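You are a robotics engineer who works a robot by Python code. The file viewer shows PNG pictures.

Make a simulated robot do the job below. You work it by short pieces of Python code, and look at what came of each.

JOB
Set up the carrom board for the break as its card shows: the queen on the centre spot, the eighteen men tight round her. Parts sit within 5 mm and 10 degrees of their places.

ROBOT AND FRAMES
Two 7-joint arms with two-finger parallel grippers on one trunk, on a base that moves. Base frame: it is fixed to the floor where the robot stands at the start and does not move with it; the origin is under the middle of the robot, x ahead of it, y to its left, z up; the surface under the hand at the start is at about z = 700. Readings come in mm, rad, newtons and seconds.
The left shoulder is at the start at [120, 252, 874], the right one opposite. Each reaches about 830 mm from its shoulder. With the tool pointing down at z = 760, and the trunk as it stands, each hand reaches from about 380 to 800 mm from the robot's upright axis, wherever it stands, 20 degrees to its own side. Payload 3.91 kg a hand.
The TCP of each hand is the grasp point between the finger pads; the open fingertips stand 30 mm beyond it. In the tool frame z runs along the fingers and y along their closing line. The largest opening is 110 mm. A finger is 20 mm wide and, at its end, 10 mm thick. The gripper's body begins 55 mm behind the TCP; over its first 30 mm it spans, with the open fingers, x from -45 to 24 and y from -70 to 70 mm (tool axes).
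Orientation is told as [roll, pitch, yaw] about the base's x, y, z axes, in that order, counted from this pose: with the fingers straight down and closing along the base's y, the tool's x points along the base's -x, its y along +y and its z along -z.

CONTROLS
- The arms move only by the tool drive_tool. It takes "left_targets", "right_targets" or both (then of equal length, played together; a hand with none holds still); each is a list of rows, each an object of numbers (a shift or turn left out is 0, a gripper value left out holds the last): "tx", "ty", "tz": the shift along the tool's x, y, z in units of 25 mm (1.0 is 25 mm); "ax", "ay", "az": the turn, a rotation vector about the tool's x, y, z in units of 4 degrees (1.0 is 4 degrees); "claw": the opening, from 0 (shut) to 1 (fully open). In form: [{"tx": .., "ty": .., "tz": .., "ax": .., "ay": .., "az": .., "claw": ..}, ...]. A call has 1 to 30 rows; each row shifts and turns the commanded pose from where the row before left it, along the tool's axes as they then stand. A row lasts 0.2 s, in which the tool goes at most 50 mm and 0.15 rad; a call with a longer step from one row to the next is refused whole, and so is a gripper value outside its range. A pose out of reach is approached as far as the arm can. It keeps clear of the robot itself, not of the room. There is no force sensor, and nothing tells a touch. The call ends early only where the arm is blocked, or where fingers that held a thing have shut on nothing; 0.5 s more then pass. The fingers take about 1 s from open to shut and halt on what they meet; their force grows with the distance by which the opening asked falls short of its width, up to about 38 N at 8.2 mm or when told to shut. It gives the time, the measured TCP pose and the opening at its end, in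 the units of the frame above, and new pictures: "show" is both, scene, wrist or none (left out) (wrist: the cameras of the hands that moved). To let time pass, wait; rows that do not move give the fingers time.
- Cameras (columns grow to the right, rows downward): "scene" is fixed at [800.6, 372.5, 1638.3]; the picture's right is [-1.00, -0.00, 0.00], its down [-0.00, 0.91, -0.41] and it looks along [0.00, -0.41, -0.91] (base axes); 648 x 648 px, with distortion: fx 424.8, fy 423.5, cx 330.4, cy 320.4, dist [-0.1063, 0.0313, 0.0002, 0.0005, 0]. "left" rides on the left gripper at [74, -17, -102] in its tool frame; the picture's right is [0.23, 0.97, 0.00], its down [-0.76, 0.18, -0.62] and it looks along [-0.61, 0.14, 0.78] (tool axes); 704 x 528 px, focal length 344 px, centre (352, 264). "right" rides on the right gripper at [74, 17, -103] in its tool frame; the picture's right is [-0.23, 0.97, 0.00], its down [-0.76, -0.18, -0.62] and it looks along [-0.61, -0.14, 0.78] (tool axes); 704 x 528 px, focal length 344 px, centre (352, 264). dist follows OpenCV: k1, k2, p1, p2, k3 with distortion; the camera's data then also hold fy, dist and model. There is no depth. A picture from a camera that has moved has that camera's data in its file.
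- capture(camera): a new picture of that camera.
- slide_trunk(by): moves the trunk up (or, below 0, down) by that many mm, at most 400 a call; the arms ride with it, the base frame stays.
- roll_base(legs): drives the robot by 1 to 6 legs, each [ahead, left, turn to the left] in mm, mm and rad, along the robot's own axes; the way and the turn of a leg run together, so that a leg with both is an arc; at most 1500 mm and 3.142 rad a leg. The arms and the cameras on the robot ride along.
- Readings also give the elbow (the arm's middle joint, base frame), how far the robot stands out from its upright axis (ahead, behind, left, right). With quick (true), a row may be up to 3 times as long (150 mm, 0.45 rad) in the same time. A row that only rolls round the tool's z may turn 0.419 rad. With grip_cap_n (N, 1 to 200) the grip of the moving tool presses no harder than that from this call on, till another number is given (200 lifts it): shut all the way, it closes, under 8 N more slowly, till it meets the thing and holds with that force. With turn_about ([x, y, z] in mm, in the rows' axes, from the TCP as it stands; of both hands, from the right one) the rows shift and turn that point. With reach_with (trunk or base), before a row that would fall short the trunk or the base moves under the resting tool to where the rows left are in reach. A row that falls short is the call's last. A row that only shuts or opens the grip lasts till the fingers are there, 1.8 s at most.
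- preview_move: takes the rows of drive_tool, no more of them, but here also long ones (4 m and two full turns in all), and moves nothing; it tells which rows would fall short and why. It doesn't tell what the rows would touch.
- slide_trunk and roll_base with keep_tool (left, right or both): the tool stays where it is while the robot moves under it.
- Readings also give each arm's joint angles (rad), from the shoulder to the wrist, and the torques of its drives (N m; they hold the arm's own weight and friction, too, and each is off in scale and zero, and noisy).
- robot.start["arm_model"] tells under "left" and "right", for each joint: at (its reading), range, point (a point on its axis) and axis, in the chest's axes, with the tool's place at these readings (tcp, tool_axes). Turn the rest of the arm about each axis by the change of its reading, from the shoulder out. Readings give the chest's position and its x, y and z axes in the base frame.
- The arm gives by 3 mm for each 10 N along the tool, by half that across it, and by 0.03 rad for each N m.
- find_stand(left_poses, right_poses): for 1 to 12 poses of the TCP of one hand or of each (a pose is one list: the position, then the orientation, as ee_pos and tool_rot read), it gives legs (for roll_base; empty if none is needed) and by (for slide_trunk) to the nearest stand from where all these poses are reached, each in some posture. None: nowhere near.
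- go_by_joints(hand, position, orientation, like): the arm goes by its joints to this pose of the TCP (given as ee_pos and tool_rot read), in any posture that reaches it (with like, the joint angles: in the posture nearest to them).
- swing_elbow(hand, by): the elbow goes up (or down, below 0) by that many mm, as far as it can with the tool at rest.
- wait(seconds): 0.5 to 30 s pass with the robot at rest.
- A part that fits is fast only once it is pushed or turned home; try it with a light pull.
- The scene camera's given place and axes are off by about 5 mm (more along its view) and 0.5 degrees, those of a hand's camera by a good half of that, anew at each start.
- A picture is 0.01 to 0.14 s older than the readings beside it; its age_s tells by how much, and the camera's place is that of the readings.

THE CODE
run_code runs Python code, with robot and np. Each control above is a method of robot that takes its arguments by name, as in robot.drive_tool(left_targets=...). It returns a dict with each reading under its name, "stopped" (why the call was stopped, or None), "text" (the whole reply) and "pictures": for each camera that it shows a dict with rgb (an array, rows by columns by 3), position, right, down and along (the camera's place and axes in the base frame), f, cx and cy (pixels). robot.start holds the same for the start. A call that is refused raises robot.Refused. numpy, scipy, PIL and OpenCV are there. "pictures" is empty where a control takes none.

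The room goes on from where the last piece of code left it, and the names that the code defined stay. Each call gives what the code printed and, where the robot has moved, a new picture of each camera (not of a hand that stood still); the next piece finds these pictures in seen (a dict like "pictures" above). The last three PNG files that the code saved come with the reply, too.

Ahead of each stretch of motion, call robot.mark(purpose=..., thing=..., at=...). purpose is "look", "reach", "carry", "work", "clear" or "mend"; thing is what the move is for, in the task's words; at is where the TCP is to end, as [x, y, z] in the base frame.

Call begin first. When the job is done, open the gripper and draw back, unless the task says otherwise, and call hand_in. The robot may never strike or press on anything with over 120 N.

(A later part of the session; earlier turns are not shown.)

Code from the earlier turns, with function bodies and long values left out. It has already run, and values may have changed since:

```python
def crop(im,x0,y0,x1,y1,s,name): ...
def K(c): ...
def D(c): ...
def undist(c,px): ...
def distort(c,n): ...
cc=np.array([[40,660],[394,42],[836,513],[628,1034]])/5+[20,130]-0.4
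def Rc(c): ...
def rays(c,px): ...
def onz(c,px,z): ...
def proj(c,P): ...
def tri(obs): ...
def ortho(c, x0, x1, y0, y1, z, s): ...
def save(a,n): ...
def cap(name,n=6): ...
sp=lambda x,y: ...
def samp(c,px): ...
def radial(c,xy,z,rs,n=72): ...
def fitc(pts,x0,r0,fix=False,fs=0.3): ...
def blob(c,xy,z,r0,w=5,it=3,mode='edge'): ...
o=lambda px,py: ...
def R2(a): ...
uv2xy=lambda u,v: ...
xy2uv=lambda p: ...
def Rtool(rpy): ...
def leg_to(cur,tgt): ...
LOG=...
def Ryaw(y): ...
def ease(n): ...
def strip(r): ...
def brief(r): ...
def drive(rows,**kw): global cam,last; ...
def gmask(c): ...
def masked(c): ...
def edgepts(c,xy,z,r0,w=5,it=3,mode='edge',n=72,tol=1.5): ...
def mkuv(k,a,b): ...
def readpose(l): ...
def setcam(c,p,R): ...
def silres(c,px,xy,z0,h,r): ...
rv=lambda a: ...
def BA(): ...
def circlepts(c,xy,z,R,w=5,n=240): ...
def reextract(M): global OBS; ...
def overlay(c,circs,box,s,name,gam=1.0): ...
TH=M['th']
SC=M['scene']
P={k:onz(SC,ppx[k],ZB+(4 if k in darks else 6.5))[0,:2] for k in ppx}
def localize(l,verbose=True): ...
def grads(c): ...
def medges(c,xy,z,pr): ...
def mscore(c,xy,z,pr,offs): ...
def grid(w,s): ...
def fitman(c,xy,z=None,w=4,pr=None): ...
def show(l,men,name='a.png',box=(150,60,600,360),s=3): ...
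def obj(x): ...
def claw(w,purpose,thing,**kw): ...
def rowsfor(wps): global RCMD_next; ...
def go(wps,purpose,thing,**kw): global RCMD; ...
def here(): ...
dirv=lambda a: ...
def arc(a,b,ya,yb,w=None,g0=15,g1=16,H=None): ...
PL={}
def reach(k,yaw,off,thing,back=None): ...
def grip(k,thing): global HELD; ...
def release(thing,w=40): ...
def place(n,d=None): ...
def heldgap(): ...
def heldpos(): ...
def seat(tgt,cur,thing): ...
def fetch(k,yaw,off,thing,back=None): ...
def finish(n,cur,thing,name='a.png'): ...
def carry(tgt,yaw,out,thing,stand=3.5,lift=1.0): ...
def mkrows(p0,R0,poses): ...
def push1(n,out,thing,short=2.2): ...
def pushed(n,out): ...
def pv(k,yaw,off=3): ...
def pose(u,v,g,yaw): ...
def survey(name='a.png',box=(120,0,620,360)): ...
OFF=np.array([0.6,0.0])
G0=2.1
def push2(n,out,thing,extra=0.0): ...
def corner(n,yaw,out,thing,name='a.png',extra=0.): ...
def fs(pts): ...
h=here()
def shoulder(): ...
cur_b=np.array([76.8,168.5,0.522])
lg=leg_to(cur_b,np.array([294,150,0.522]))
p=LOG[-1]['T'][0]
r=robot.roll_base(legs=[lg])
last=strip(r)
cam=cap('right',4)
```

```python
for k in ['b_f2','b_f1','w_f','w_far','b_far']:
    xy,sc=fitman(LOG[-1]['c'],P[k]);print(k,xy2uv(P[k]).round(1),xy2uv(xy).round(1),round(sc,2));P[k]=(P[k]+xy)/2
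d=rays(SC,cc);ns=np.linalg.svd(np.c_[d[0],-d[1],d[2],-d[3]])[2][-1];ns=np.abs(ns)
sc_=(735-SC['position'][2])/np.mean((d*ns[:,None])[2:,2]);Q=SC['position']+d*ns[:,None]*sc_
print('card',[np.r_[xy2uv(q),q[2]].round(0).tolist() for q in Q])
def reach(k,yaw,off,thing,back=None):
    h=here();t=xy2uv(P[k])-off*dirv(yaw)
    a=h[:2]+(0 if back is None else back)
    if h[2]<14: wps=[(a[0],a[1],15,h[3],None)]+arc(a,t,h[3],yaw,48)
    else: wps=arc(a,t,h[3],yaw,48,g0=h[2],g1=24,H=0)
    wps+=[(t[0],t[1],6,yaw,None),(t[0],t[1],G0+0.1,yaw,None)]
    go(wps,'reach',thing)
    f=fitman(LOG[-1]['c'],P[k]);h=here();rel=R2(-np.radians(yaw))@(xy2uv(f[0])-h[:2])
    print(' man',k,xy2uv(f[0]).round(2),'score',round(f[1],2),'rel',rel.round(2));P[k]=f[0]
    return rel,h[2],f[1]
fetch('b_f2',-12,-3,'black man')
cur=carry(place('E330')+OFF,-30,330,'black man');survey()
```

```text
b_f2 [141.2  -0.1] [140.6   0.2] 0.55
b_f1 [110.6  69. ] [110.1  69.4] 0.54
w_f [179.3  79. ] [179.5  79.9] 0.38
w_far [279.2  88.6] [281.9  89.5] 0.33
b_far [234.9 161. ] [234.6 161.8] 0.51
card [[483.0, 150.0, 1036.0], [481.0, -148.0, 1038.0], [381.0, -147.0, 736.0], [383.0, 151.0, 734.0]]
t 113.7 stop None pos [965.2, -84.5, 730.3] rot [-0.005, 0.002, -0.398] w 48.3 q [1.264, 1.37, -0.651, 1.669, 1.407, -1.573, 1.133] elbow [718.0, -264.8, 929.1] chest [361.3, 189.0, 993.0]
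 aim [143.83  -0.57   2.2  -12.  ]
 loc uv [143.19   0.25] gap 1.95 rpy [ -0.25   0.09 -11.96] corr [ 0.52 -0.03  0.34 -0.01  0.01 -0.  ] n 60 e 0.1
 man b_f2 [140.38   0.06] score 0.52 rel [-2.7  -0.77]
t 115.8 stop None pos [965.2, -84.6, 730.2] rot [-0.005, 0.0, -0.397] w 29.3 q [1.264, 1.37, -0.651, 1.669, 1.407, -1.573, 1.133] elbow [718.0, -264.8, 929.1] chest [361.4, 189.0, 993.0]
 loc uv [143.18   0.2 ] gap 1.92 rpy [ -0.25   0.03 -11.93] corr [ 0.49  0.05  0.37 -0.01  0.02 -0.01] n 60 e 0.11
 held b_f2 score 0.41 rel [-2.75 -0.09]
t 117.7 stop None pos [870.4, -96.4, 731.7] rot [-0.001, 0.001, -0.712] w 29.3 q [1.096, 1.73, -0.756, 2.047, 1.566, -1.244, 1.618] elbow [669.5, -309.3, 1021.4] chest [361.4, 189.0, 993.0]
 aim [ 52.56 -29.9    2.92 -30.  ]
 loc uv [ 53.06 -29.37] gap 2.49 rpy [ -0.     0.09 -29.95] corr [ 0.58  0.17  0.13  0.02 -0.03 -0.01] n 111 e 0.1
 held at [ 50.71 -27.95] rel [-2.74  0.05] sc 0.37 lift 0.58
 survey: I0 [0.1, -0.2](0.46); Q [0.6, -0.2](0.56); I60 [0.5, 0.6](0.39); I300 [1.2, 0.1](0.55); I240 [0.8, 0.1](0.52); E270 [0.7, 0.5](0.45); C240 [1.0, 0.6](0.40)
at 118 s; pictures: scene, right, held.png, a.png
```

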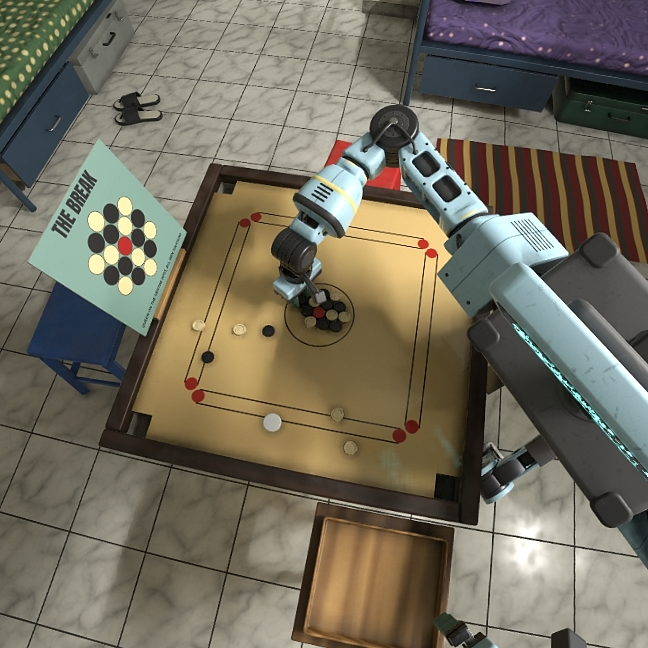

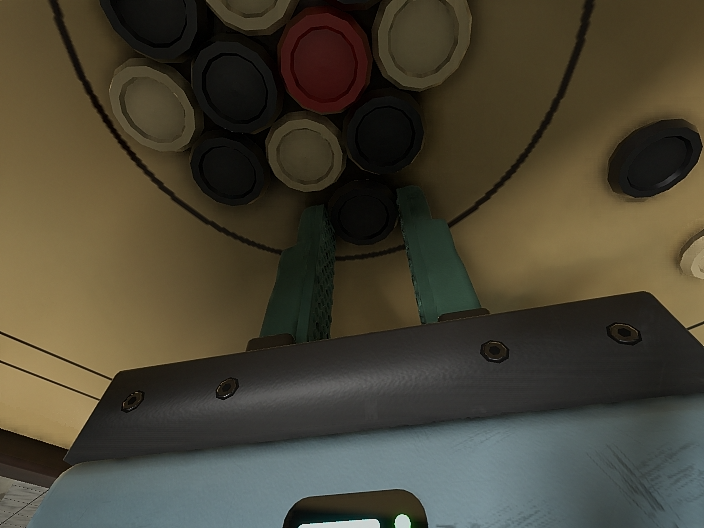

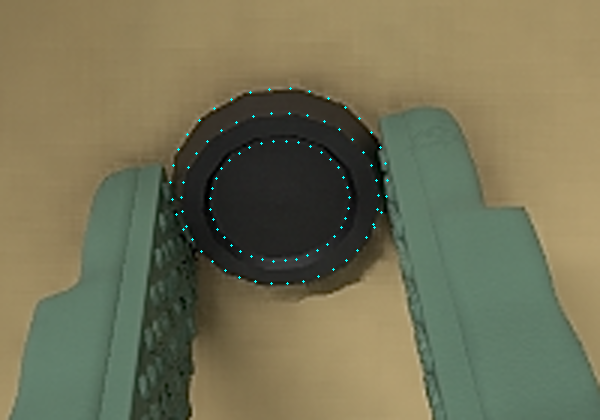

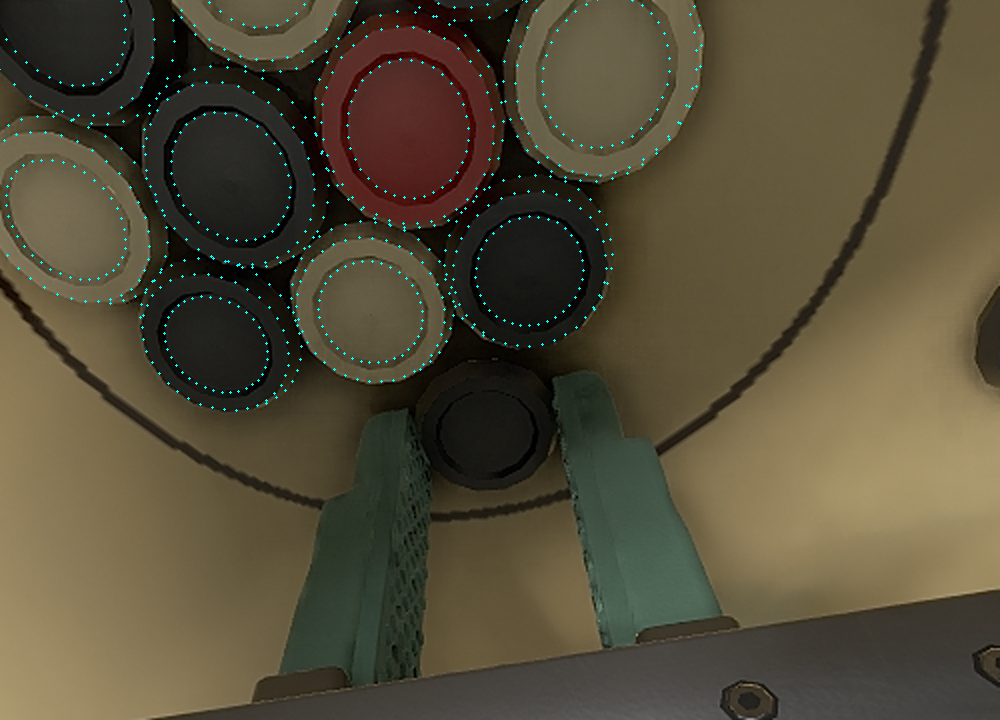

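```python
DM=30.8
finish('E330',cur,'black man')
fetch('b_far',5,-3,'black man')
cur=carry(place('E30')+OFF,30,30,'black man');finish('E30',cur,'black man','b.png')
fetch('b_f1',55,-3,'black man')
cur=carry(place('E90')+OFF,90,90,'black man');survey()
```

```text
t 118.3 stop None pos [868.6, -93.9, 731.1] rot [-0.001, 0.001, -0.712] w 29.3 q [1.096, 1.735, -0.757, 2.065, 1.564, -1.239, 1.63] elbow [666.7, -307.3, 1023.1] chest [361.4, 189.0, 993.0]
 aim [ 49.15 -28.09   2.42 -30.  ]
 loc uv [ 48.86 -28.25] gap 2.6 rpy [ -0.03   0.01 -29.95] corr [-0.19 -0.6   0.09 -0.01 -0.01  0.01] n 116 e 0.11
 held at [ 46.42 -26.86] rel [-2.82 -0.01] sc 0.37 lift 0.69
t 118.9 stop None pos [868.4, -93.9, 731.1] rot [-0.001, 0.001, -0.712] w 40.5 q [1.096, 1.737, -0.757, 2.065, 1.564, -1.239, 1.63] elbow [666.7, -307.3, 1023.1] chest [361.4, 189.0, 993.0]
 loc uv [ 48.75 -28.26] gap 2.57 rpy [ -0.03   0.01 -29.95] corr [-0.15 -0.63  0.06 -0.02 -0.01  0.01] n 114 e 0.12
 survey: I0 [0.1, -0.2](0.43); Q [0.6, -0.1](0.54); I60 [0.5, 0.6](0.42); I300 [0.9, 0.1](0.54); I240 [0.7, 0.2](0.50); E210 [1.3, 0.8](0.32); E270 [0.5, 0.6](0.44); C240 [0.9, 0.8](0.40); E330 [0.2, -0.3](0.43)
t 121.4 stop None pos [1087.9, 56.1, 731.5] rot [0.0, 0.004, -0.101] w 47.5 q [1.773, 0.747, -0.819, 0.944, 1.052, -1.723, 0.656] elbow [816.3, -84.6, 890.1] chest [361.3, 189.0, 993.2]
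 aim [237.71 161.66   2.2    5.  ]
 loc uv [236.78 160.6 ] gap 2.37 rpy [0.04 0.21 5.09] corr [0. 0. 0. 0. 0. 0.] n 0 e 0
 man b_far [234.52 160.34] score 0.51 rel [-2.28 -0.06]
t 123.5 stop None pos [1088.0, 55.9, 731.3] rot [0.0, 0.004, -0.102] w 28.9 q [1.773, 0.747, -0.819, 0.944, 1.052, -1.721, 0.656] elbow [816.3, -84.6, 890.1] chest [361.3, 188.9, 993.2]
 loc uv [236.89 160.46] gap 2.14 rpy [0.04 0.19 5.04] corr [0. 0. 0. 0. 0. 0.] n 0 e 0
 held b_far score 0.41 rel [-2.45 -0.11]
t 126.0 stop None pos [881.6, -38.0, 733.3] rot [-0.005, 0.0, 0.328] w 28.9 q [1.192, 1.48, -0.684, 2.035, 1.442, -1.492, 0.712] elbow [701.6, -288.0, 951.9] chest [361.3, 189.0, 993.1]
 aim [51.9  29.75  3.35 30.  ]
 loc uv [52.87 30.52] gap 4.56 rpy [-0.23  0.   29.6 ] corr [ 0.72  0.02  0.34  0.01 -0.02  0.01] n 110 e 0.11
 held at [50.98 29.34] rel [-2.23 -0.08] sc 0.37 lift 2.21
t 126.7 stop None pos [879.0, -38.7, 730.7] rot [-0.005, 0.003, 0.338] w 28.9 q [1.18, 1.499, -0.689, 2.053, 1.445, -1.47, 0.712] elbow [700.8, -288.0, 958.4] chest [361.4, 189.0, 993.1]
 aim [48.69 27.86  2.85 30.  ]
 loc uv [48.42 28.08] gap 2.13 rpy [-0.22  0.11 30.14] corr [-0.14 -0.58  0.61 -0.03  0.03  0.01] n 113 e 0.1
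 held at [46.31 26.95] rel [-2.39  0.08] sc 0.38 lift -0.21
t 127.2 stop None pos [879.1, -38.8, 730.6] rot [-0.005, 0.003, 0.338] w 40.1 q [1.18, 1.499, -0.689, 2.051, 1.445, -1.47, 0.71] elbow [700.8, -288.0, 958.4] chest [361.3, 189.0, 993.1]
 loc uv [48.64 27.87] gap 2.03 rpy [-0.23  0.11 30.14] corr [-0.06 -0.73  0.61 -0.04  0.02  0.02] n 114 e 0.1
 survey: I0 [0.1, -0.4](0.43); Q [0.7, -0.2](0.54); I60 [0.0, 0.7](0.51); I300 [1.1, 0.1](0.51); I120 [0.2, -0.2](0.49); E270 [0.8, 0.5](0.30); E330 [0.2, -0.1](0.44); E30 [-0.2, -0.4](0.45)
t 129.0 stop None pos [949.2, -8.3, 730.4] rot [0.004, -0.002, 0.771] w 47.8 q [1.367, 1.227, -0.707, 1.763, 1.332, -1.662, 0.155] elbow [741.3, -238.5, 901.2] chest [361.3, 188.9, 993.4]
 aim [112.08  71.64   2.2   55.  ]
 loc uv [112.38  71.9 ] gap 1.62 rpy [ 0.19 -0.17 55.03] corr [ 0.51 -0.4  -0.35 -0.01 -0.03  0.03] n 61 e 0.1
 man b_f1 [109.87  69.09] score 0.46 rel [-3.75  0.45]
t 130.9 stop None pos [949.2, -8.4, 730.3] rot [0.004, -0.002, 0.771] w 30.0 q [1.365, 1.227, -0.707, 1.763, 1.332, -1.662, 0.155] elbow [741.3, -238.5, 901.2] chest [361.3, 188.9, 993.4]
 loc uv [112.43  71.76] gap 1.52 rpy [ 0.18 -0.17 55.03] corr [ 0.56 -0.43 -0.35 -0.01 -0.03  0.04] n 61 e 0.1
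 held b_f1 score 0.44 rel [-3.44 -0.07]
t 132.9 stop None pos [836.6, 0.4, 733.5] rot [-0.005, -0.001, 1.385] w 30.0 q [1.213, 1.436, -0.712, 2.208, 1.396, -1.529, -0.143] elbow [708.2, -277.5, 941.6] chest [361.3, 188.9, 993.4]
 aim [ 0.53 60.28  2.52 90.  ]
 loc uv [ 0.44 59.44] gap 3.67 rpy [-0.26 -0.05 90.14] corr [ 0.16 -0.43  0.04 -0.02  0.    0.01] n 108 e 0.1
 held at [ 0.33 55.87] rel [-3.57  0.11] sc 0.43 lift 2.15
 survey: I0 [0.2, -0.4](0.51); Q [0.7, -0.3](0.55); I60 [-0.0, 0.6](0.56); I120 [0.2, -0.3](0.50); I180 [0.3, 0.3](0.48); E150 [1.0, -0.4](0.52); E30 [-0.2, -0.4](0.48)
at 133 s; pictures: scene, right, b.png, held.png, a.png
```

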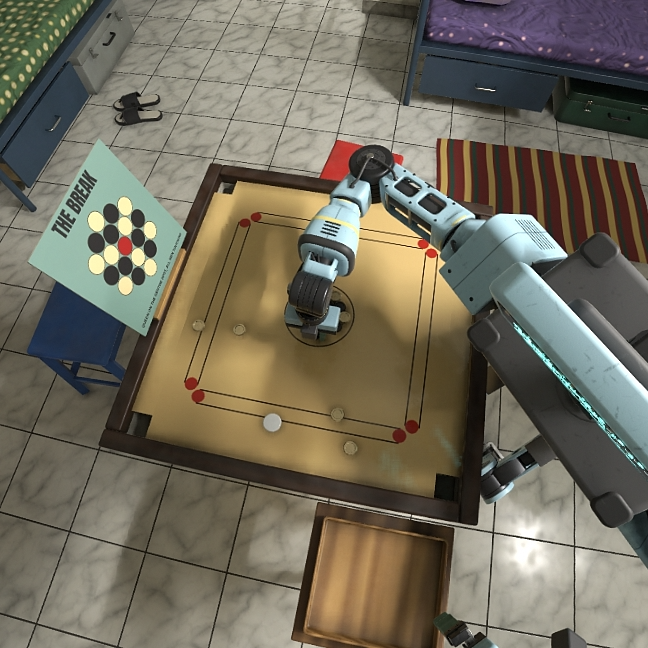

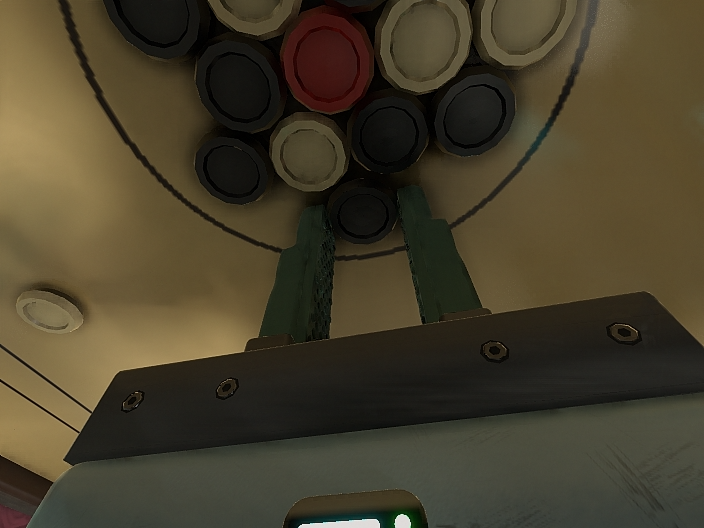

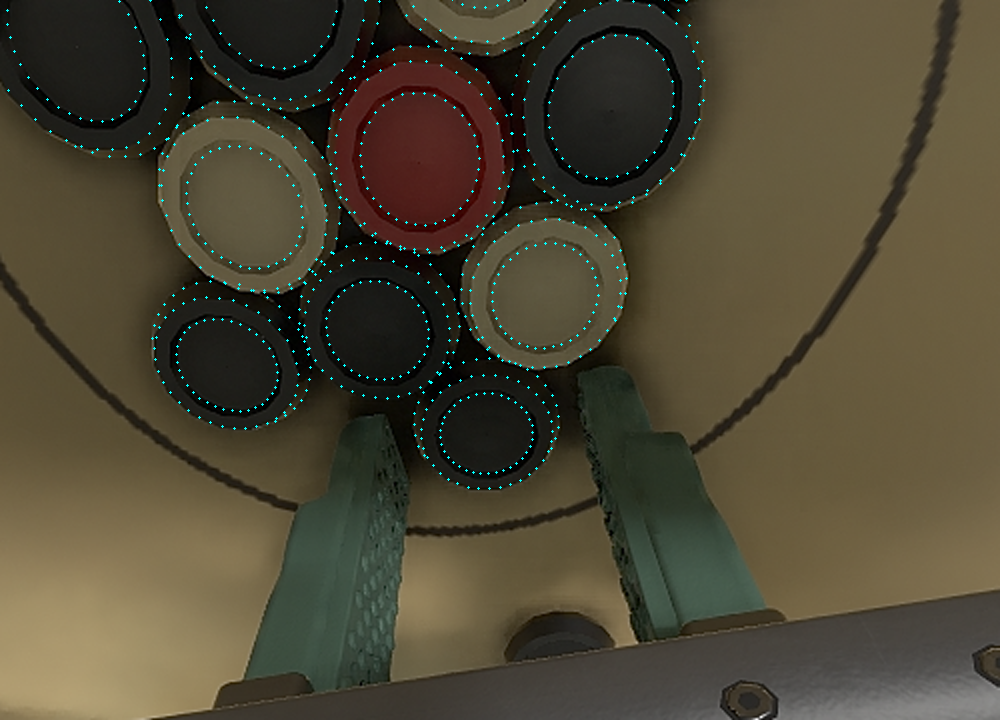

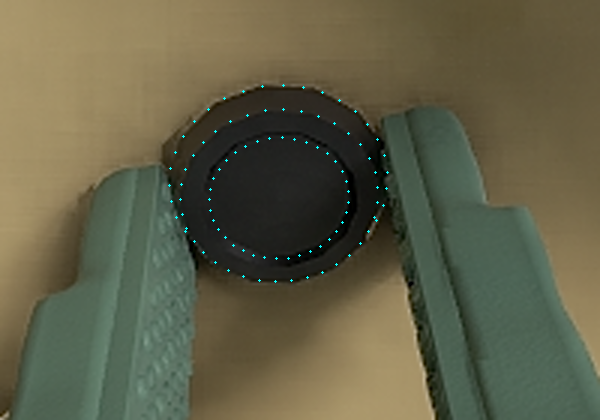

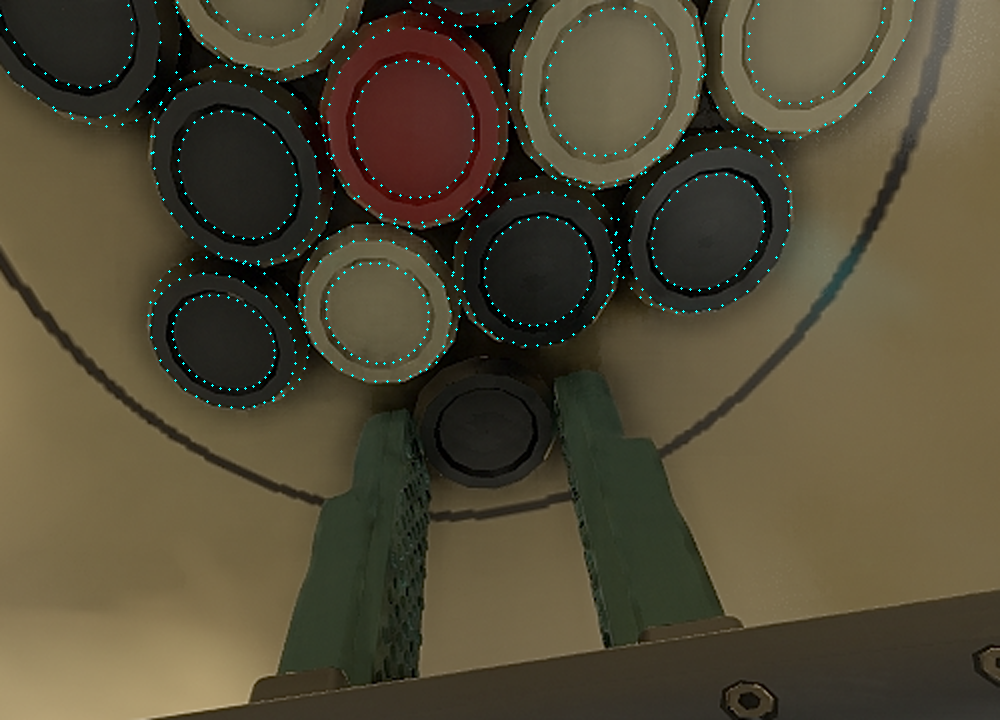

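```python
OFF=np.array([0.2,0.05])
finish('E90',cur,'black man','c.png')
fetch('w_l1',75,-3,'white man')
corner('C60',60,60,'white man','b.png');survey()
pv('w_far',30,-3)
```

```text
t 133.6 stop None pos [835.1, -1.1, 731.9] rot [-0.005, -0.001, 1.383] w 30.0 q [1.204, 1.447, -0.714, 2.211, 1.396, -1.515, -0.145] elbow [706.3, -282.4, 943.9] chest [361.2, 188.9, 993.4]
 aim [ 0.31 56.97  2.02 90.  ]
 loc uv [-0.07 57.28] gap 1.86 rpy [-0.25 -0.03 90.11] corr [ 0.88 -1.39 -0.6  -0.04 -0.03  0.03] n 109 e 0.11
 held at [-0.18 53.71] rel [-3.57  0.11] sc 0.45 lift 0.33
t 134.1 stop None pos [835.1, -1.2, 731.9] rot [-0.005, -0.001, 1.383] w 39.8 q [1.204, 1.447, -0.714, 2.211, 1.396, -1.515, -0.145] elbow [706.3, -282.4, 943.9] chest [361.3, 188.9, 993.4]
 loc uv [-0.06 57.13] gap 1.85 rpy [-0.24 -0.02 90.11] corr [ 0.88 -1.43 -0.64 -0.04 -0.03  0.03] n 108 e 0.1
 survey: I0 [0.2, -0.4](0.53); Q [0.7, -0.3](0.55); I60 [-0.0, 0.6](0.58); I120 [0.3, -0.3](0.47); I180 [0.3, 0.3](0.50); E150 [1.0, -0.4](0.52); C180 [0.7, -0.5](0.32); E30 [-0.2, -0.4](0.48); E90 [0.0, -0.0](0.48)
t 136.4 stop None pos [785.1, 192.5, 731.4] rot [-0.002, -0.001, 1.117] w 48.0 q [1.691, 0.831, -1.155, 2.133, 1.285, -1.763, 0.604] elbow [802.9, -111.0, 868.9] chest [361.4, 188.9, 993.1]
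 aim [-87.81 238.5    2.2   75.  ]
 loc uv [-86.98 238.5 ] gap 2.24 rpy [-0.07 -0.05 74.84] corr [0. 0. 0. 0. 0. 0.] n 0 e 0
 man w_l1 [-88.79 234.54] score 0.41 rel [-4.3   0.72]
t 138.5 stop None pos [785.0, 192.4, 731.4] rot [-0.002, -0.001, 1.117] w 28.9 q [1.691, 0.831, -1.155, 2.133, 1.285, -1.763, 0.604] elbow [802.9, -111.0, 868.9] chest [361.3, 189.0, 993.1]
 loc uv [-86.99 238.41] gap 2.25 rpy [-0.08 -0.06 74.84] corr [0. 0. 0. 0. 0. 0.] n 0 e 0
 held w_l1 score 0.36 rel [-4.13 -0.11]
t 140.9 stop None pos [873.7, -1.0, 731.2] rot [-0.001, 0.006, 0.856] w 28.9 q [1.51, 1.407, -0.997, 2.066, 1.419, -1.522, 0.295] elbow [722.8, -265.9, 943.2] chest [361.3, 188.9, 993.1]
 aim [37.3  64.54  2.91 60.  ]
 loc uv [37.22 64.16] gap 2.48 rpy [-0.11  0.31 59.91] corr [ 0.04 -0.64  0.7  -0.05  0.02  0.02] n 102 e 0.1
 held at [35.42 60.76] rel [-3.84 -0.13] sc 0.4 lift 0.07
t 141.4 stop None pos [873.6, -1.2, 731.0] rot [0.001, 0.001, 0.858] w 39.8 q [1.508, 1.41, -0.995, 2.066, 1.422, -1.515, 0.291] elbow [721.8, -265.3, 941.8] chest [361.4, 189.0, 993.1]
 loc uv [36.89 63.97] gap 2.34 rpy [ 0.02  0.12 59.95] corr [ 0.14 -0.48  0.23 -0.03  0.    0.01] n 105 e 0.11
 survey: I0 [0.2, -0.3](0.47); I60 [-0.0, 0.6](0.52); I120 [0.1, -0.2](0.46); E330 [0.2, -0.2](0.39); E30 [-0.3, -0.5](0.45); E90 [-0.2, 0.0](0.45); C60 [3.7, 6.4](0.45)
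t 144.6 stop None pos [882.3, 8.3, 731.0] rot [0.001, 0.001, 0.858] w 15.8 q [1.56, 1.367, -1.037, 2.028, 1.414, -1.531, 0.293] elbow [730.8, -260.2, 937.6] chest [360.1, 189.4, 994.8]
 aim [43.45 74.96  2.3  60.  ]
 loc uv [44.16 75.99] gap 2.0 rpy [ 0.06  0.08 59.96] corr [ 0.67  0.25  0.18 -0.   -0.01  0.01] n 101 e 0.12
 pushed C60 [1.91 2.96] rel [22.77 -0.08] 0.48
t 145.2 stop None pos [879.6, 5.6, 731.9] rot [0.001, 0.001, 0.858] w 15.8 q [1.555, 1.379, -1.035, 2.039, 1.417, -1.524, 0.293] elbow [728.7, -264.8, 936.8] chest [360.0, 189.3, 994.8]
 aim [42.42 73.09  2.3  60.  ]
 loc uv [42.18 72.59] gap 2.22 rpy [ 0.05  0.04 59.96] corr [ 0.37  0.35 -0.35  0.02 -0.01  0.  ] n 98 e 0.11
 pushed C60 [ 0.13 -0.4 ] rel [22.63  0.08] 0.48
 survey: I0 [0.3, -0.2](0.47); I60 [-0.2, -0.0](0.53); E30 [-0.3, -0.3](0.45); E90 [-0.0, 0.2](0.52); C60 [-0.1, -0.7](0.48)
w_far 30 11 every row is in reach
at 145 s; pictures: scene, right, held.png, b.png, a.png
```

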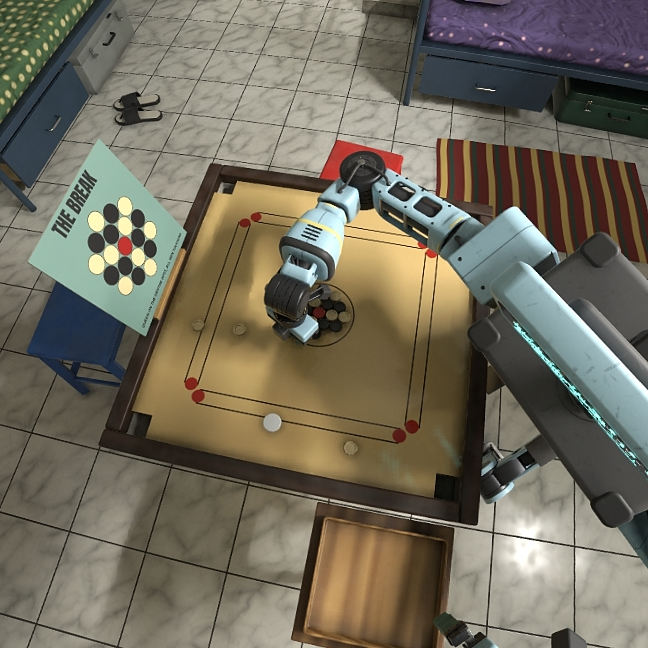

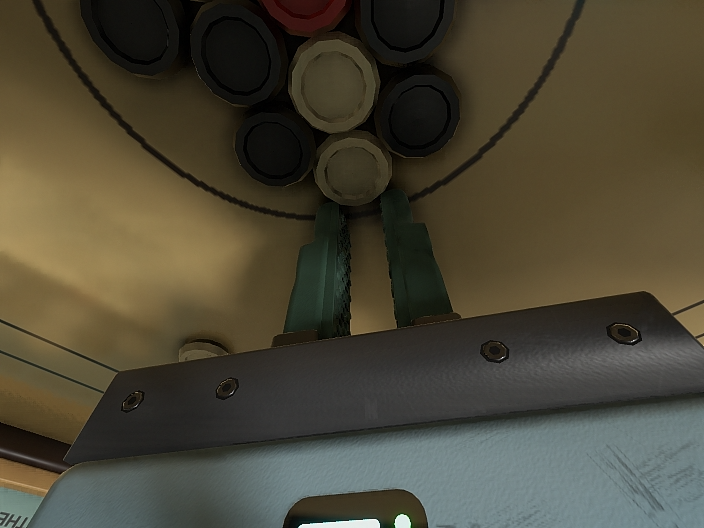

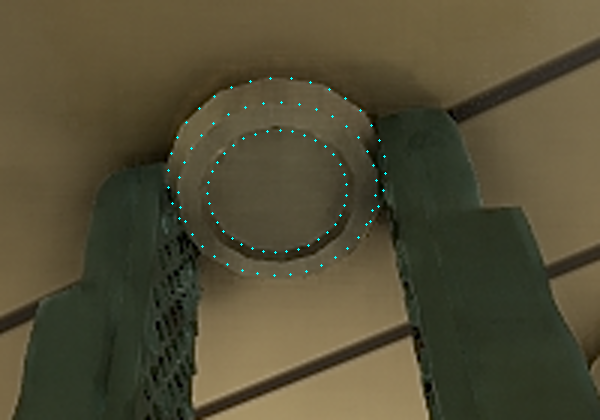

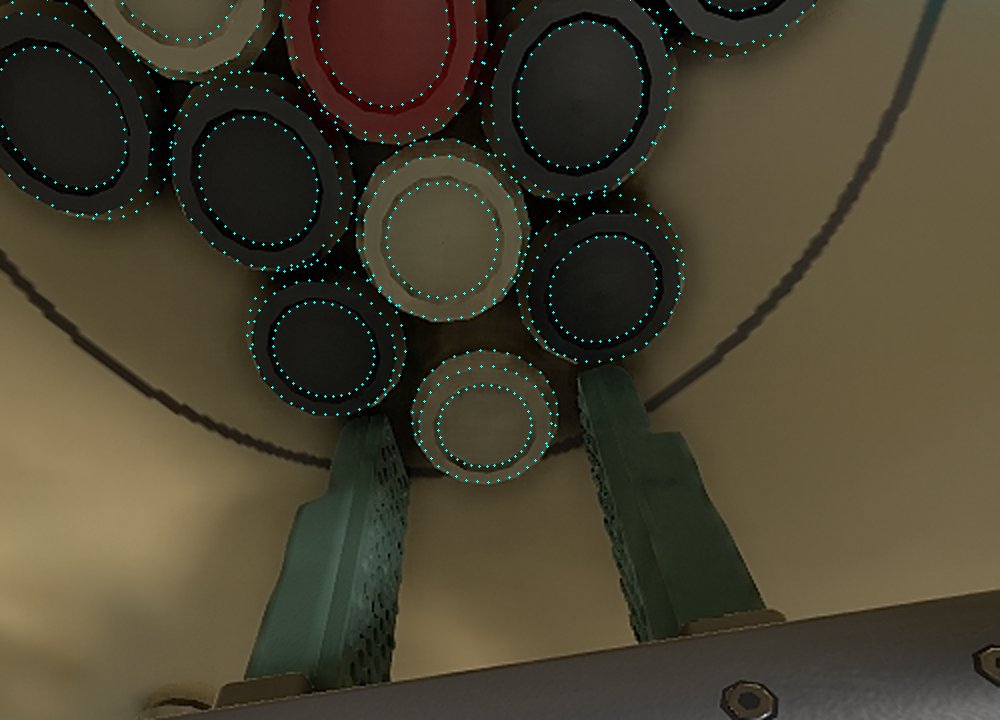

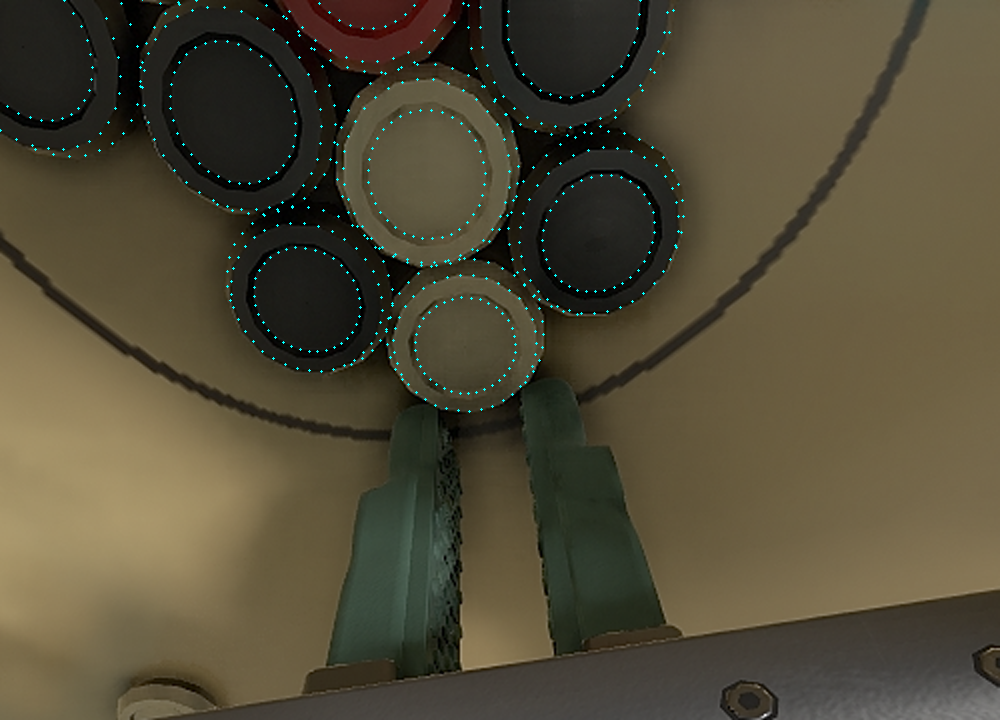

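```python
OFF=np.array([0.15,-0.2])
fetch('w_far',25,-3,'white man',back=dirv(60)*6)
corner('C0',0,0,'white man','c.png');survey('b.png')
OFF=np.array([0.5,0.0])
fetch('w_f',-20,-3,'white man',back=dirv(0)*6)
corner('C300',-60,300,'white man','c.png');survey()
```

```text
t 147.7 stop None pos [1117.9, -21.0, 730.9] rot [-0.002, 0.003, 0.246] w 47.7 q [1.908, 0.805, -1.028, 0.681, 1.19, -1.607, 0.086] elbow [818.1, -93.0, 922.5] chest [360.1, 189.4, 994.8]
 aim [283.28  90.3    2.2   25.  ]
 loc uv [280.66  90.99] gap 2.0 rpy [-0.1   0.18 24.95] corr [0. 0. 0. 0. 0. 0.] n 0 e 0
 man w_far [278.96  88.32] score 0.43 rel [-2.67 -1.7 ]
t 149.8 stop None pos [1120.3, -20.9, 731.3] rot [-0.002, 0.003, 0.246] w 28.6 q [1.909, 0.801, -1.028, 0.672, 1.187, -1.606, 0.082] elbow [821.5, -94.2, 922.0] chest [360.1, 189.4, 994.8]
 loc uv [282.44  92.02] gap 2.33 rpy [-0.08  0.15 24.9 ] corr [0. 0. 0. 0. 0. 0.] n 0 e 0
 held w_far score 0.41 rel [-3.31  0.03]
t 152.3 stop None pos [898.5, -73.8, 732.2] rot [-0.001, 0.003, -0.186] w 28.5 q [1.48, 1.564, -1.014, 1.957, 1.501, -1.412, 1.103] elbow [690.1, -292.8, 971.7] chest [361.4, 189.1, 992.5]
 aim [74.55 -0.23  2.96  0.  ]
 loc uv [75.88 -0.99] gap 3.51 rpy [-0.08  0.1   0.11] corr [ 0.96  0.44  0.12  0.02 -0.03 -0.02] n 93 e 0.1
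 held at [72.89 -1.  ] rel [-2.99 -0.01] sc 0.37 lift 1.05
t 152.8 stop None pos [898.5, -73.7, 732.1] rot [-0.001, 0.003, -0.186] w 39.8 q [1.48, 1.564, -1.014, 1.957, 1.501, -1.412, 1.103] elbow [690.1, -292.8, 971.7] chest [361.4, 189.2, 992.5]
 loc uv [75.82 -1.01] gap 3.28 rpy [-0.08  0.1   0.11] corr [ 0.95  0.39 -0.01  0.02 -0.04 -0.02] n 92 e 0.1
 survey: I0 [0.3, -0.2](0.46); I60 [-0.2, -0.1](0.45); I300 [1.1, 0.1](0.53); E270 [0.8, 0.5](0.40); E330 [0.2, -0.3](0.44); E30 [-0.3, -0.3](0.45); C60 [-0.2, -0.9](0.44); C0 [10.9, -1.0](0.46)
t 156.1 stop None pos [909.0, -75.3, 731.0] rot [0.0, -0.002, -0.19] w 15.7 q [1.475, 1.546, -1.002, 1.92, 1.494, -1.415, 1.082] elbow [697.1, -292.5, 973.1] chest [361.3, 189.1, 992.5]
 aim [86.65 -0.2   2.3   0.  ]
 loc uv [86.16 -1.02] gap 2.03 rpy [-0.04 -0.23 -0.01] corr [ 0.66 -0.17  0.05 -0.   -0.02  0.  ] n 98 e 0.11
 pushed C0 [ 1.76 -1.04] rel [22.8   0.02] 0.47
t 156.6 stop None pos [907.2, -74.4, 730.9] rot [0.0, -0.004, -0.186] w 15.7 q [1.473, 1.546, -1.002, 1.925, 1.492, -1.415, 1.086] elbow [697.1, -292.5, 973.1] chest [361.4, 189.2, 992.5]
 aim [84.55 -0.19  2.3   0.  ]
 loc uv [84.93  0.07] gap 2.11 rpy [ 0.09 -0.24  0.17] corr [ 0.79 -0.15 -0.12 -0.   -0.03 -0.  ] n 94 e 0.11
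 pushed C0 [ 0.43 -0.47] rel [22.9   0.55] 0.47
 survey: I0 [0.3, -0.2](0.50); I300 [1.1, 0.1](0.49); E330 [0.3, -0.2](0.45); E30 [-0.2, -0.4](0.49); C60 [-0.2, -0.9](0.35); C0 [0.0, -0.5](0.47)
t 158.5 stop None pos [1019.9, -15.1, 731.3] rot [0.002, 0.002, -0.538] w 48.0 q [1.653, 1.127, -0.958, 1.424, 1.332, -1.634, 1.274] elbow [772.6, -202.4, 906.5] chest [360.7, 189.0, 994.1]
 aim [182.23  78.4    2.2  -20.  ]
 loc uv [182.74  79.03] gap 1.72 rpy [  0.03   0.15 -20.  ] corr [ 0.11  0.42 -0.31  0.   -0.02 -0.04] n 30 e 0.1
 man w_f [179.18  79.58] score 0.44 rel [-3.54 -0.7 ]
t 160.4 stop None pos [1019.8, -15.1, 731.4] rot [0.002, 0.002, -0.538] w 29.6 q [1.653, 1.127, -0.958, 1.424, 1.332, -1.634, 1.274] elbow [772.6, -202.4, 906.5] chest [360.7, 189.0, 994.1]
 loc uv [182.71  79.01] gap 1.83 rpy [  0.04   0.14 -19.99] corr [ 0.17  0.4  -0.33  0.   -0.02 -0.03] n 30 e 0.09
 held w_f score 0.42 rel [-3.32 -0.2 ]
t 162.9 stop None pos [847.5, -127.7, 732.4] rot [-0.004, 0.001, -1.236] w 29.6 q [1.424, 1.822, -1.114, 2.101, 1.573, -1.215, 2.077] elbow [637.5, -322.8, 1028.9] chest [360.7, 189.1, 993.7]
 aim [ 37.88 -64.33   2.66 -60.  ]
 loc uv [ 37.   -64.22] gap 4.1 rpy [ -0.21   0.1  -59.98] corr [ 1.48 -0.08  0.4   0.02 -0.05 -0.05] n 100 e 0.13
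 held at [ 35.17 -61.45] rel [-3.32 -0.2 ] sc 0.45 lift 1.95
t 163.5 stop None pos [847.5, -127.7, 732.4] rot [-0.004, 0.001, -1.236] w 40.5 q [1.424, 1.822, -1.114, 2.101, 1.573, -1.215, 2.077] elbow [637.5, -322.8, 1028.9] chest [360.8, 189.1, 993.7]
 loc uv [ 37.03 -64.3 ] gap 4.01 rpy [ -0.21   0.09 -59.98] corr [ 1.44 -0.21  0.3   0.01 -0.05 -0.04] n 98 e 0.11
 survey: I0 [0.3, -0.2](0.46); I300 [1.0, 0.0](0.54); I240 [0.9, 0.2](0.54); E210 [1.4, 0.7](0.46); E270 [0.8, 0.5](0.47); C240 [1.2, 0.8](0.42); E330 [0.2, -0.1](0.44); C0 [0.1, -0.4](0.44); C300 [4.4, -7.5](0.46)
t 166.8 stop None pos [852.8, -140.8, 729.9] rot [0.004, -0.001, -1.235] w 15.5 q [1.41, 1.84, -1.122, 2.077, 1.58, -1.183, 2.039] elbow [632.4, -323.2, 1034.7] chest [360.8, 189.1, 993.7]
 aim [ 43.75 -74.91   2.3  -60.  ]
 loc uv [ 43.71 -75.25] gap 1.23 rpy [  0.22  -0.06 -59.97] corr [ 1.14  0.24 -0.    0.02 -0.03 -0.05] n 99 e 0.11
 pushed C300 [ 1.23 -2.62] rel [22.55  0.48] 0.48
t 167.4 stop None pos [852.9, -138.9, 731.8] rot [0.004, -0.001, -1.235] w 15.5 q [1.41, 1.836, -1.115, 2.08, 1.578, -1.19, 2.046] elbow [632.4, -323.2, 1034.7] chest [360.8, 189.1, 993.7]
 aim [ 42.78 -72.76   2.3  -60.  ]
 loc uv [ 43.11 -72.82] gap 2.86 rpy [  0.27  -0.1  -59.98] corr [ 0.93  0.6   0.08  0.03 -0.03 -0.04] n 95 e 0.12
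 pushed C300 [ 0.62 -0.18] rel [22.55  0.48] 0.47
 survey: I300 [1.0, 0.1](0.56); I240 [1.1, 0.1](0.56); E270 [0.8, 0.5](0.50); C240 [1.2, 0.7](0.41); E330 [0.2, -0.3](0.47); C0 [0.1, -0.5](0.37); C300 [0.4, 0.2](0.47)
at 167 s; pictures: scene, right, held.png, c.png, a.png
```

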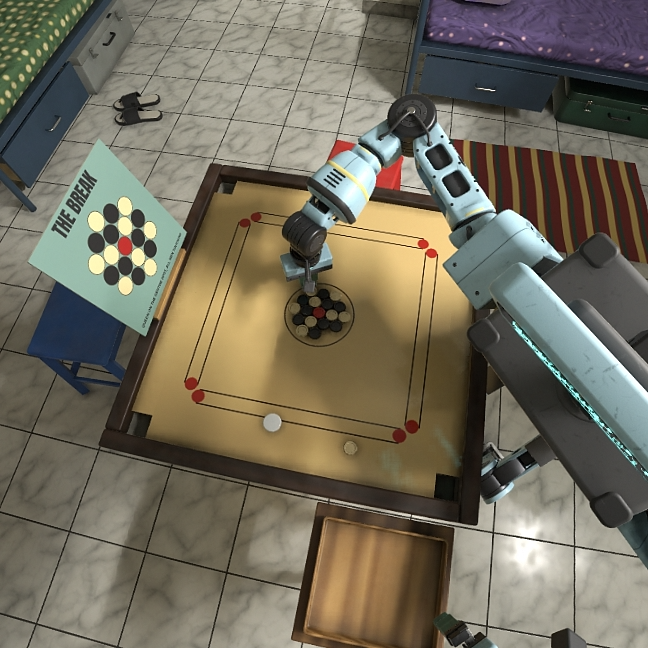

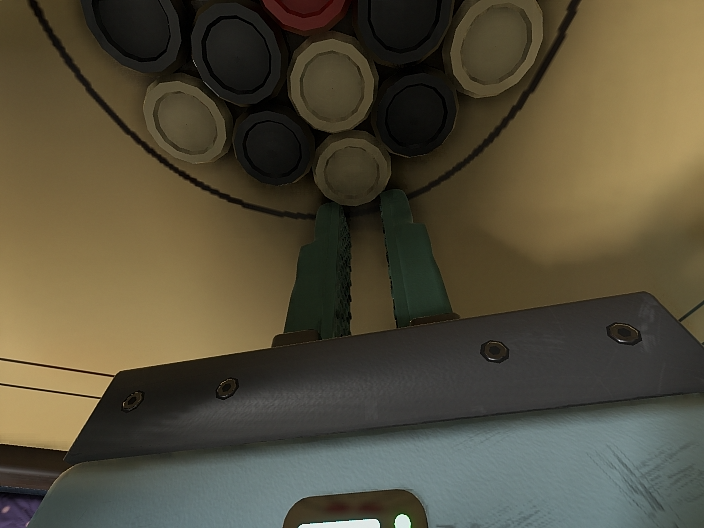

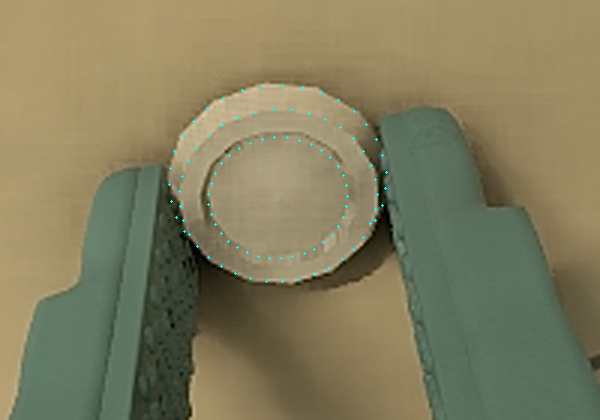

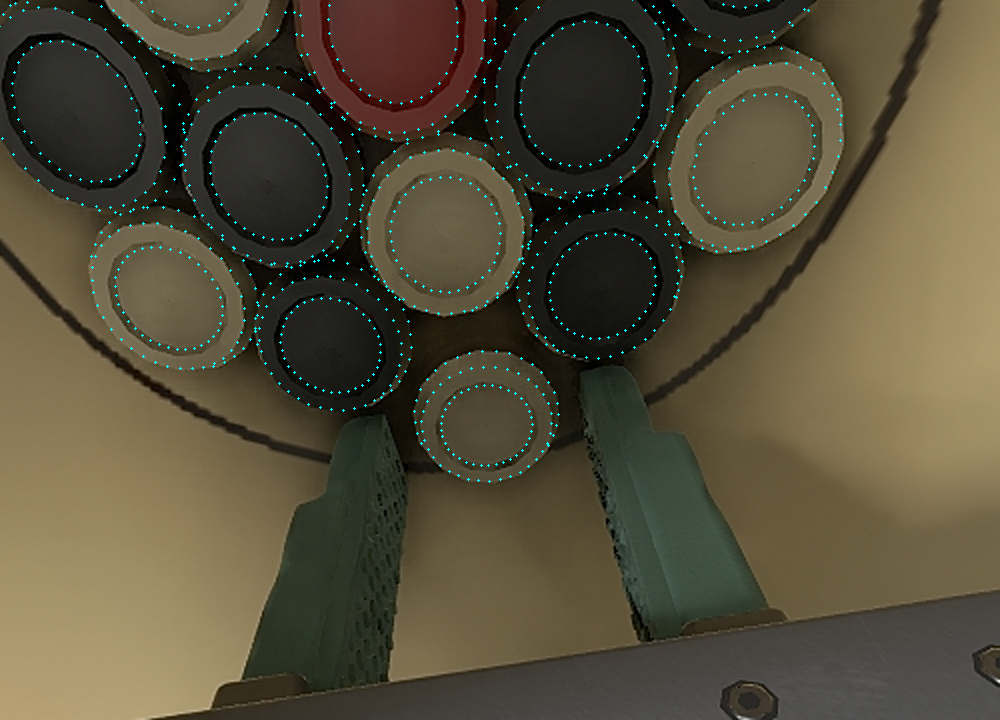

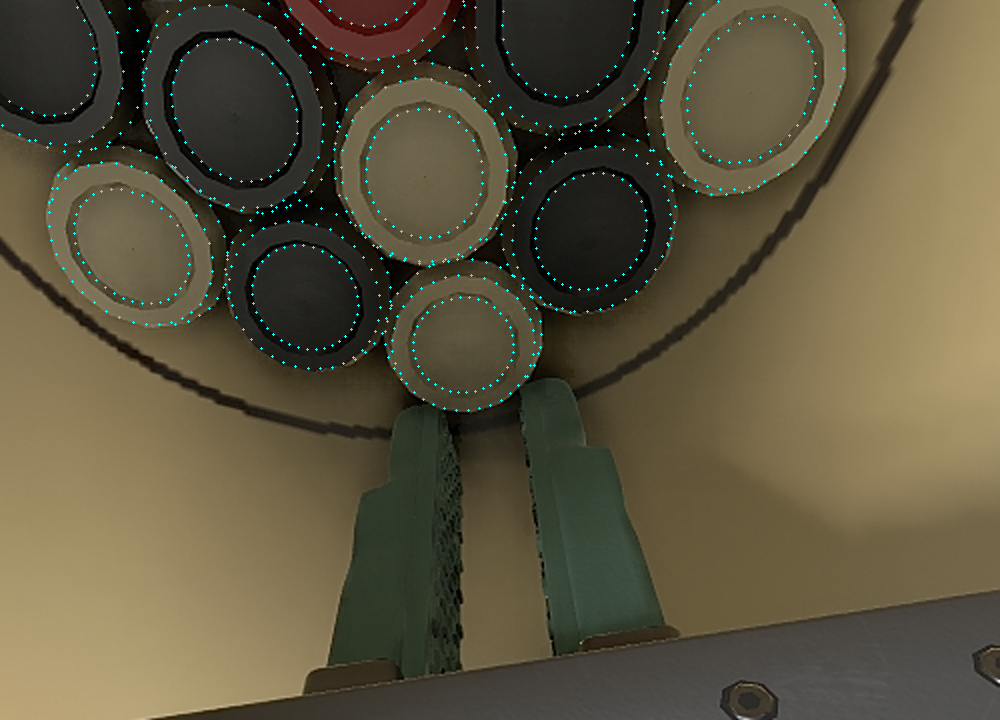

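```python
OFF=np.array([0.3,0.0])
fetch('w_l2',-25,3,'white man',back=dirv(300)*6)
corner('C120',-60,120,'white man','c.png');survey()
```

```text
t 170.7 stop None pos [752.3, 263.9, 732.2] rot [-0.002, 0.001, -0.629] w 47.4 q [1.789, 0.611, -1.269, 2.042, 1.286, -1.765, 2.499] elbow [816.6, -37.1, 869.6] chest [359.6, 187.9, 992.6]
 aim [-131.62  301.44    2.2   -25.  ]
 loc uv [-131.85  302.45] gap 3.4 rpy [ -0.13   0.05 -25.19] corr [0. 0. 0. 0. 0. 0.] n 0 e 0
 man w_l2 [-128.11  300.32] score 0.39 rel [ 4.29 -0.35]
t 172.6 stop None pos [752.4, 263.7, 732.2] rot [-0.002, 0.001, -0.629] w 30.0 q [1.789, 0.611, -1.269, 2.042, 1.285, -1.765, 2.499] elbow [816.6, -37.1, 869.6] chest [359.6, 187.8, 992.7]
 loc uv [-131.71  302.28] gap 3.4 rpy [ -0.13   0.05 -25.2 ] corr [0. 0. 0. 0. 0. 0.] n 0 e 0
 held w_l2 score 0.36 rel [ 4.25 -0.14]
t 175.2 stop None pos [802.0, 11.6, 732.1] rot [-0.003, 0.001, -1.237] w 30.0 q [1.538, 1.477, -1.091, 2.323, 1.4, -1.471, 2.595] elbow [706.1, -280.4, 954.1] chest [360.8, 188.9, 993.2]
 aim [-36.78  64.5    3.6  -60.  ]
 loc uv [-36.28  64.21] gap 2.62 rpy [ -0.14   0.06 -60.06] corr [ 0.06  0.49  0.02  0.03 -0.02  0.01] n 106 e 0.13
 held at [-34.49  61.03] rel [ 3.65 -0.04] sc 0.51 lift -0.47
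t 175.8 stop None pos [802.0, 11.7, 732.1] rot [-0.003, 0.001, -1.237] w 40.0 q [1.538, 1.477, -1.091, 2.323, 1.4, -1.471, 2.597] elbow [706.1, -280.4, 954.1] chest [360.8, 188.9, 993.2]
 loc uv [-36.3   64.34] gap 2.62 rpy [ -0.15   0.07 -60.06] corr [0.07 0.5  0.07 0.02 0.01 0.01] n 95 e 0.11
 survey: I120 [-0.2, -0.1](0.47); I180 [0.2, 0.6](0.33); C120 [-3.4, 7.5](0.54)
t 178.8 stop None pos [796.8, 23.3, 731.1] rot [0.001, 0.003, -1.237] w 15.7 q [1.532, 1.438, -1.08, 2.337, 1.386, -1.496, 2.641] elbow [714.9, -274.1, 948.9] chest [360.8, 188.8, 993.2]
 aim [-42.95  74.91   2.3  -60.  ]
 loc uv [-43.39  74.5 ] gap 2.12 rpy [ -0.04   0.14 -60.07] corr [-0.33  0.22 -0.54  0.    0.02 -0.01] n 89 e 0.12
 pushed C120 [-1.28  1.69] rel [22.51  0.07] 0.32
t 179.4 stop None pos [797.7, 21.8, 731.5] rot [-0.001, 0.003, -1.237] w 15.7 q [1.534, 1.443, -1.077, 2.332, 1.391, -1.496, 2.632] elbow [715.2, -273.4, 950.2] chest [360.8, 188.9, 993.2]
 aim [-41.78  72.83   2.3  -60.  ]
 loc uv [-41.55  73.29] gap 2.98 rpy [ -0.06   0.12 -60.05] corr [ 0.48  0.69  0.24  0.01 -0.02  0.03] n 97 e 0.11
 pushed C120 [0.74 0.11] rel [22.92  0.03] 0.3
 survey: C60 [-0.2, -0.6](0.41); C120 [0.9, -0.2](0.30)
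at 179 s; pictures: scene, right, held.png, c.png, a.png
```

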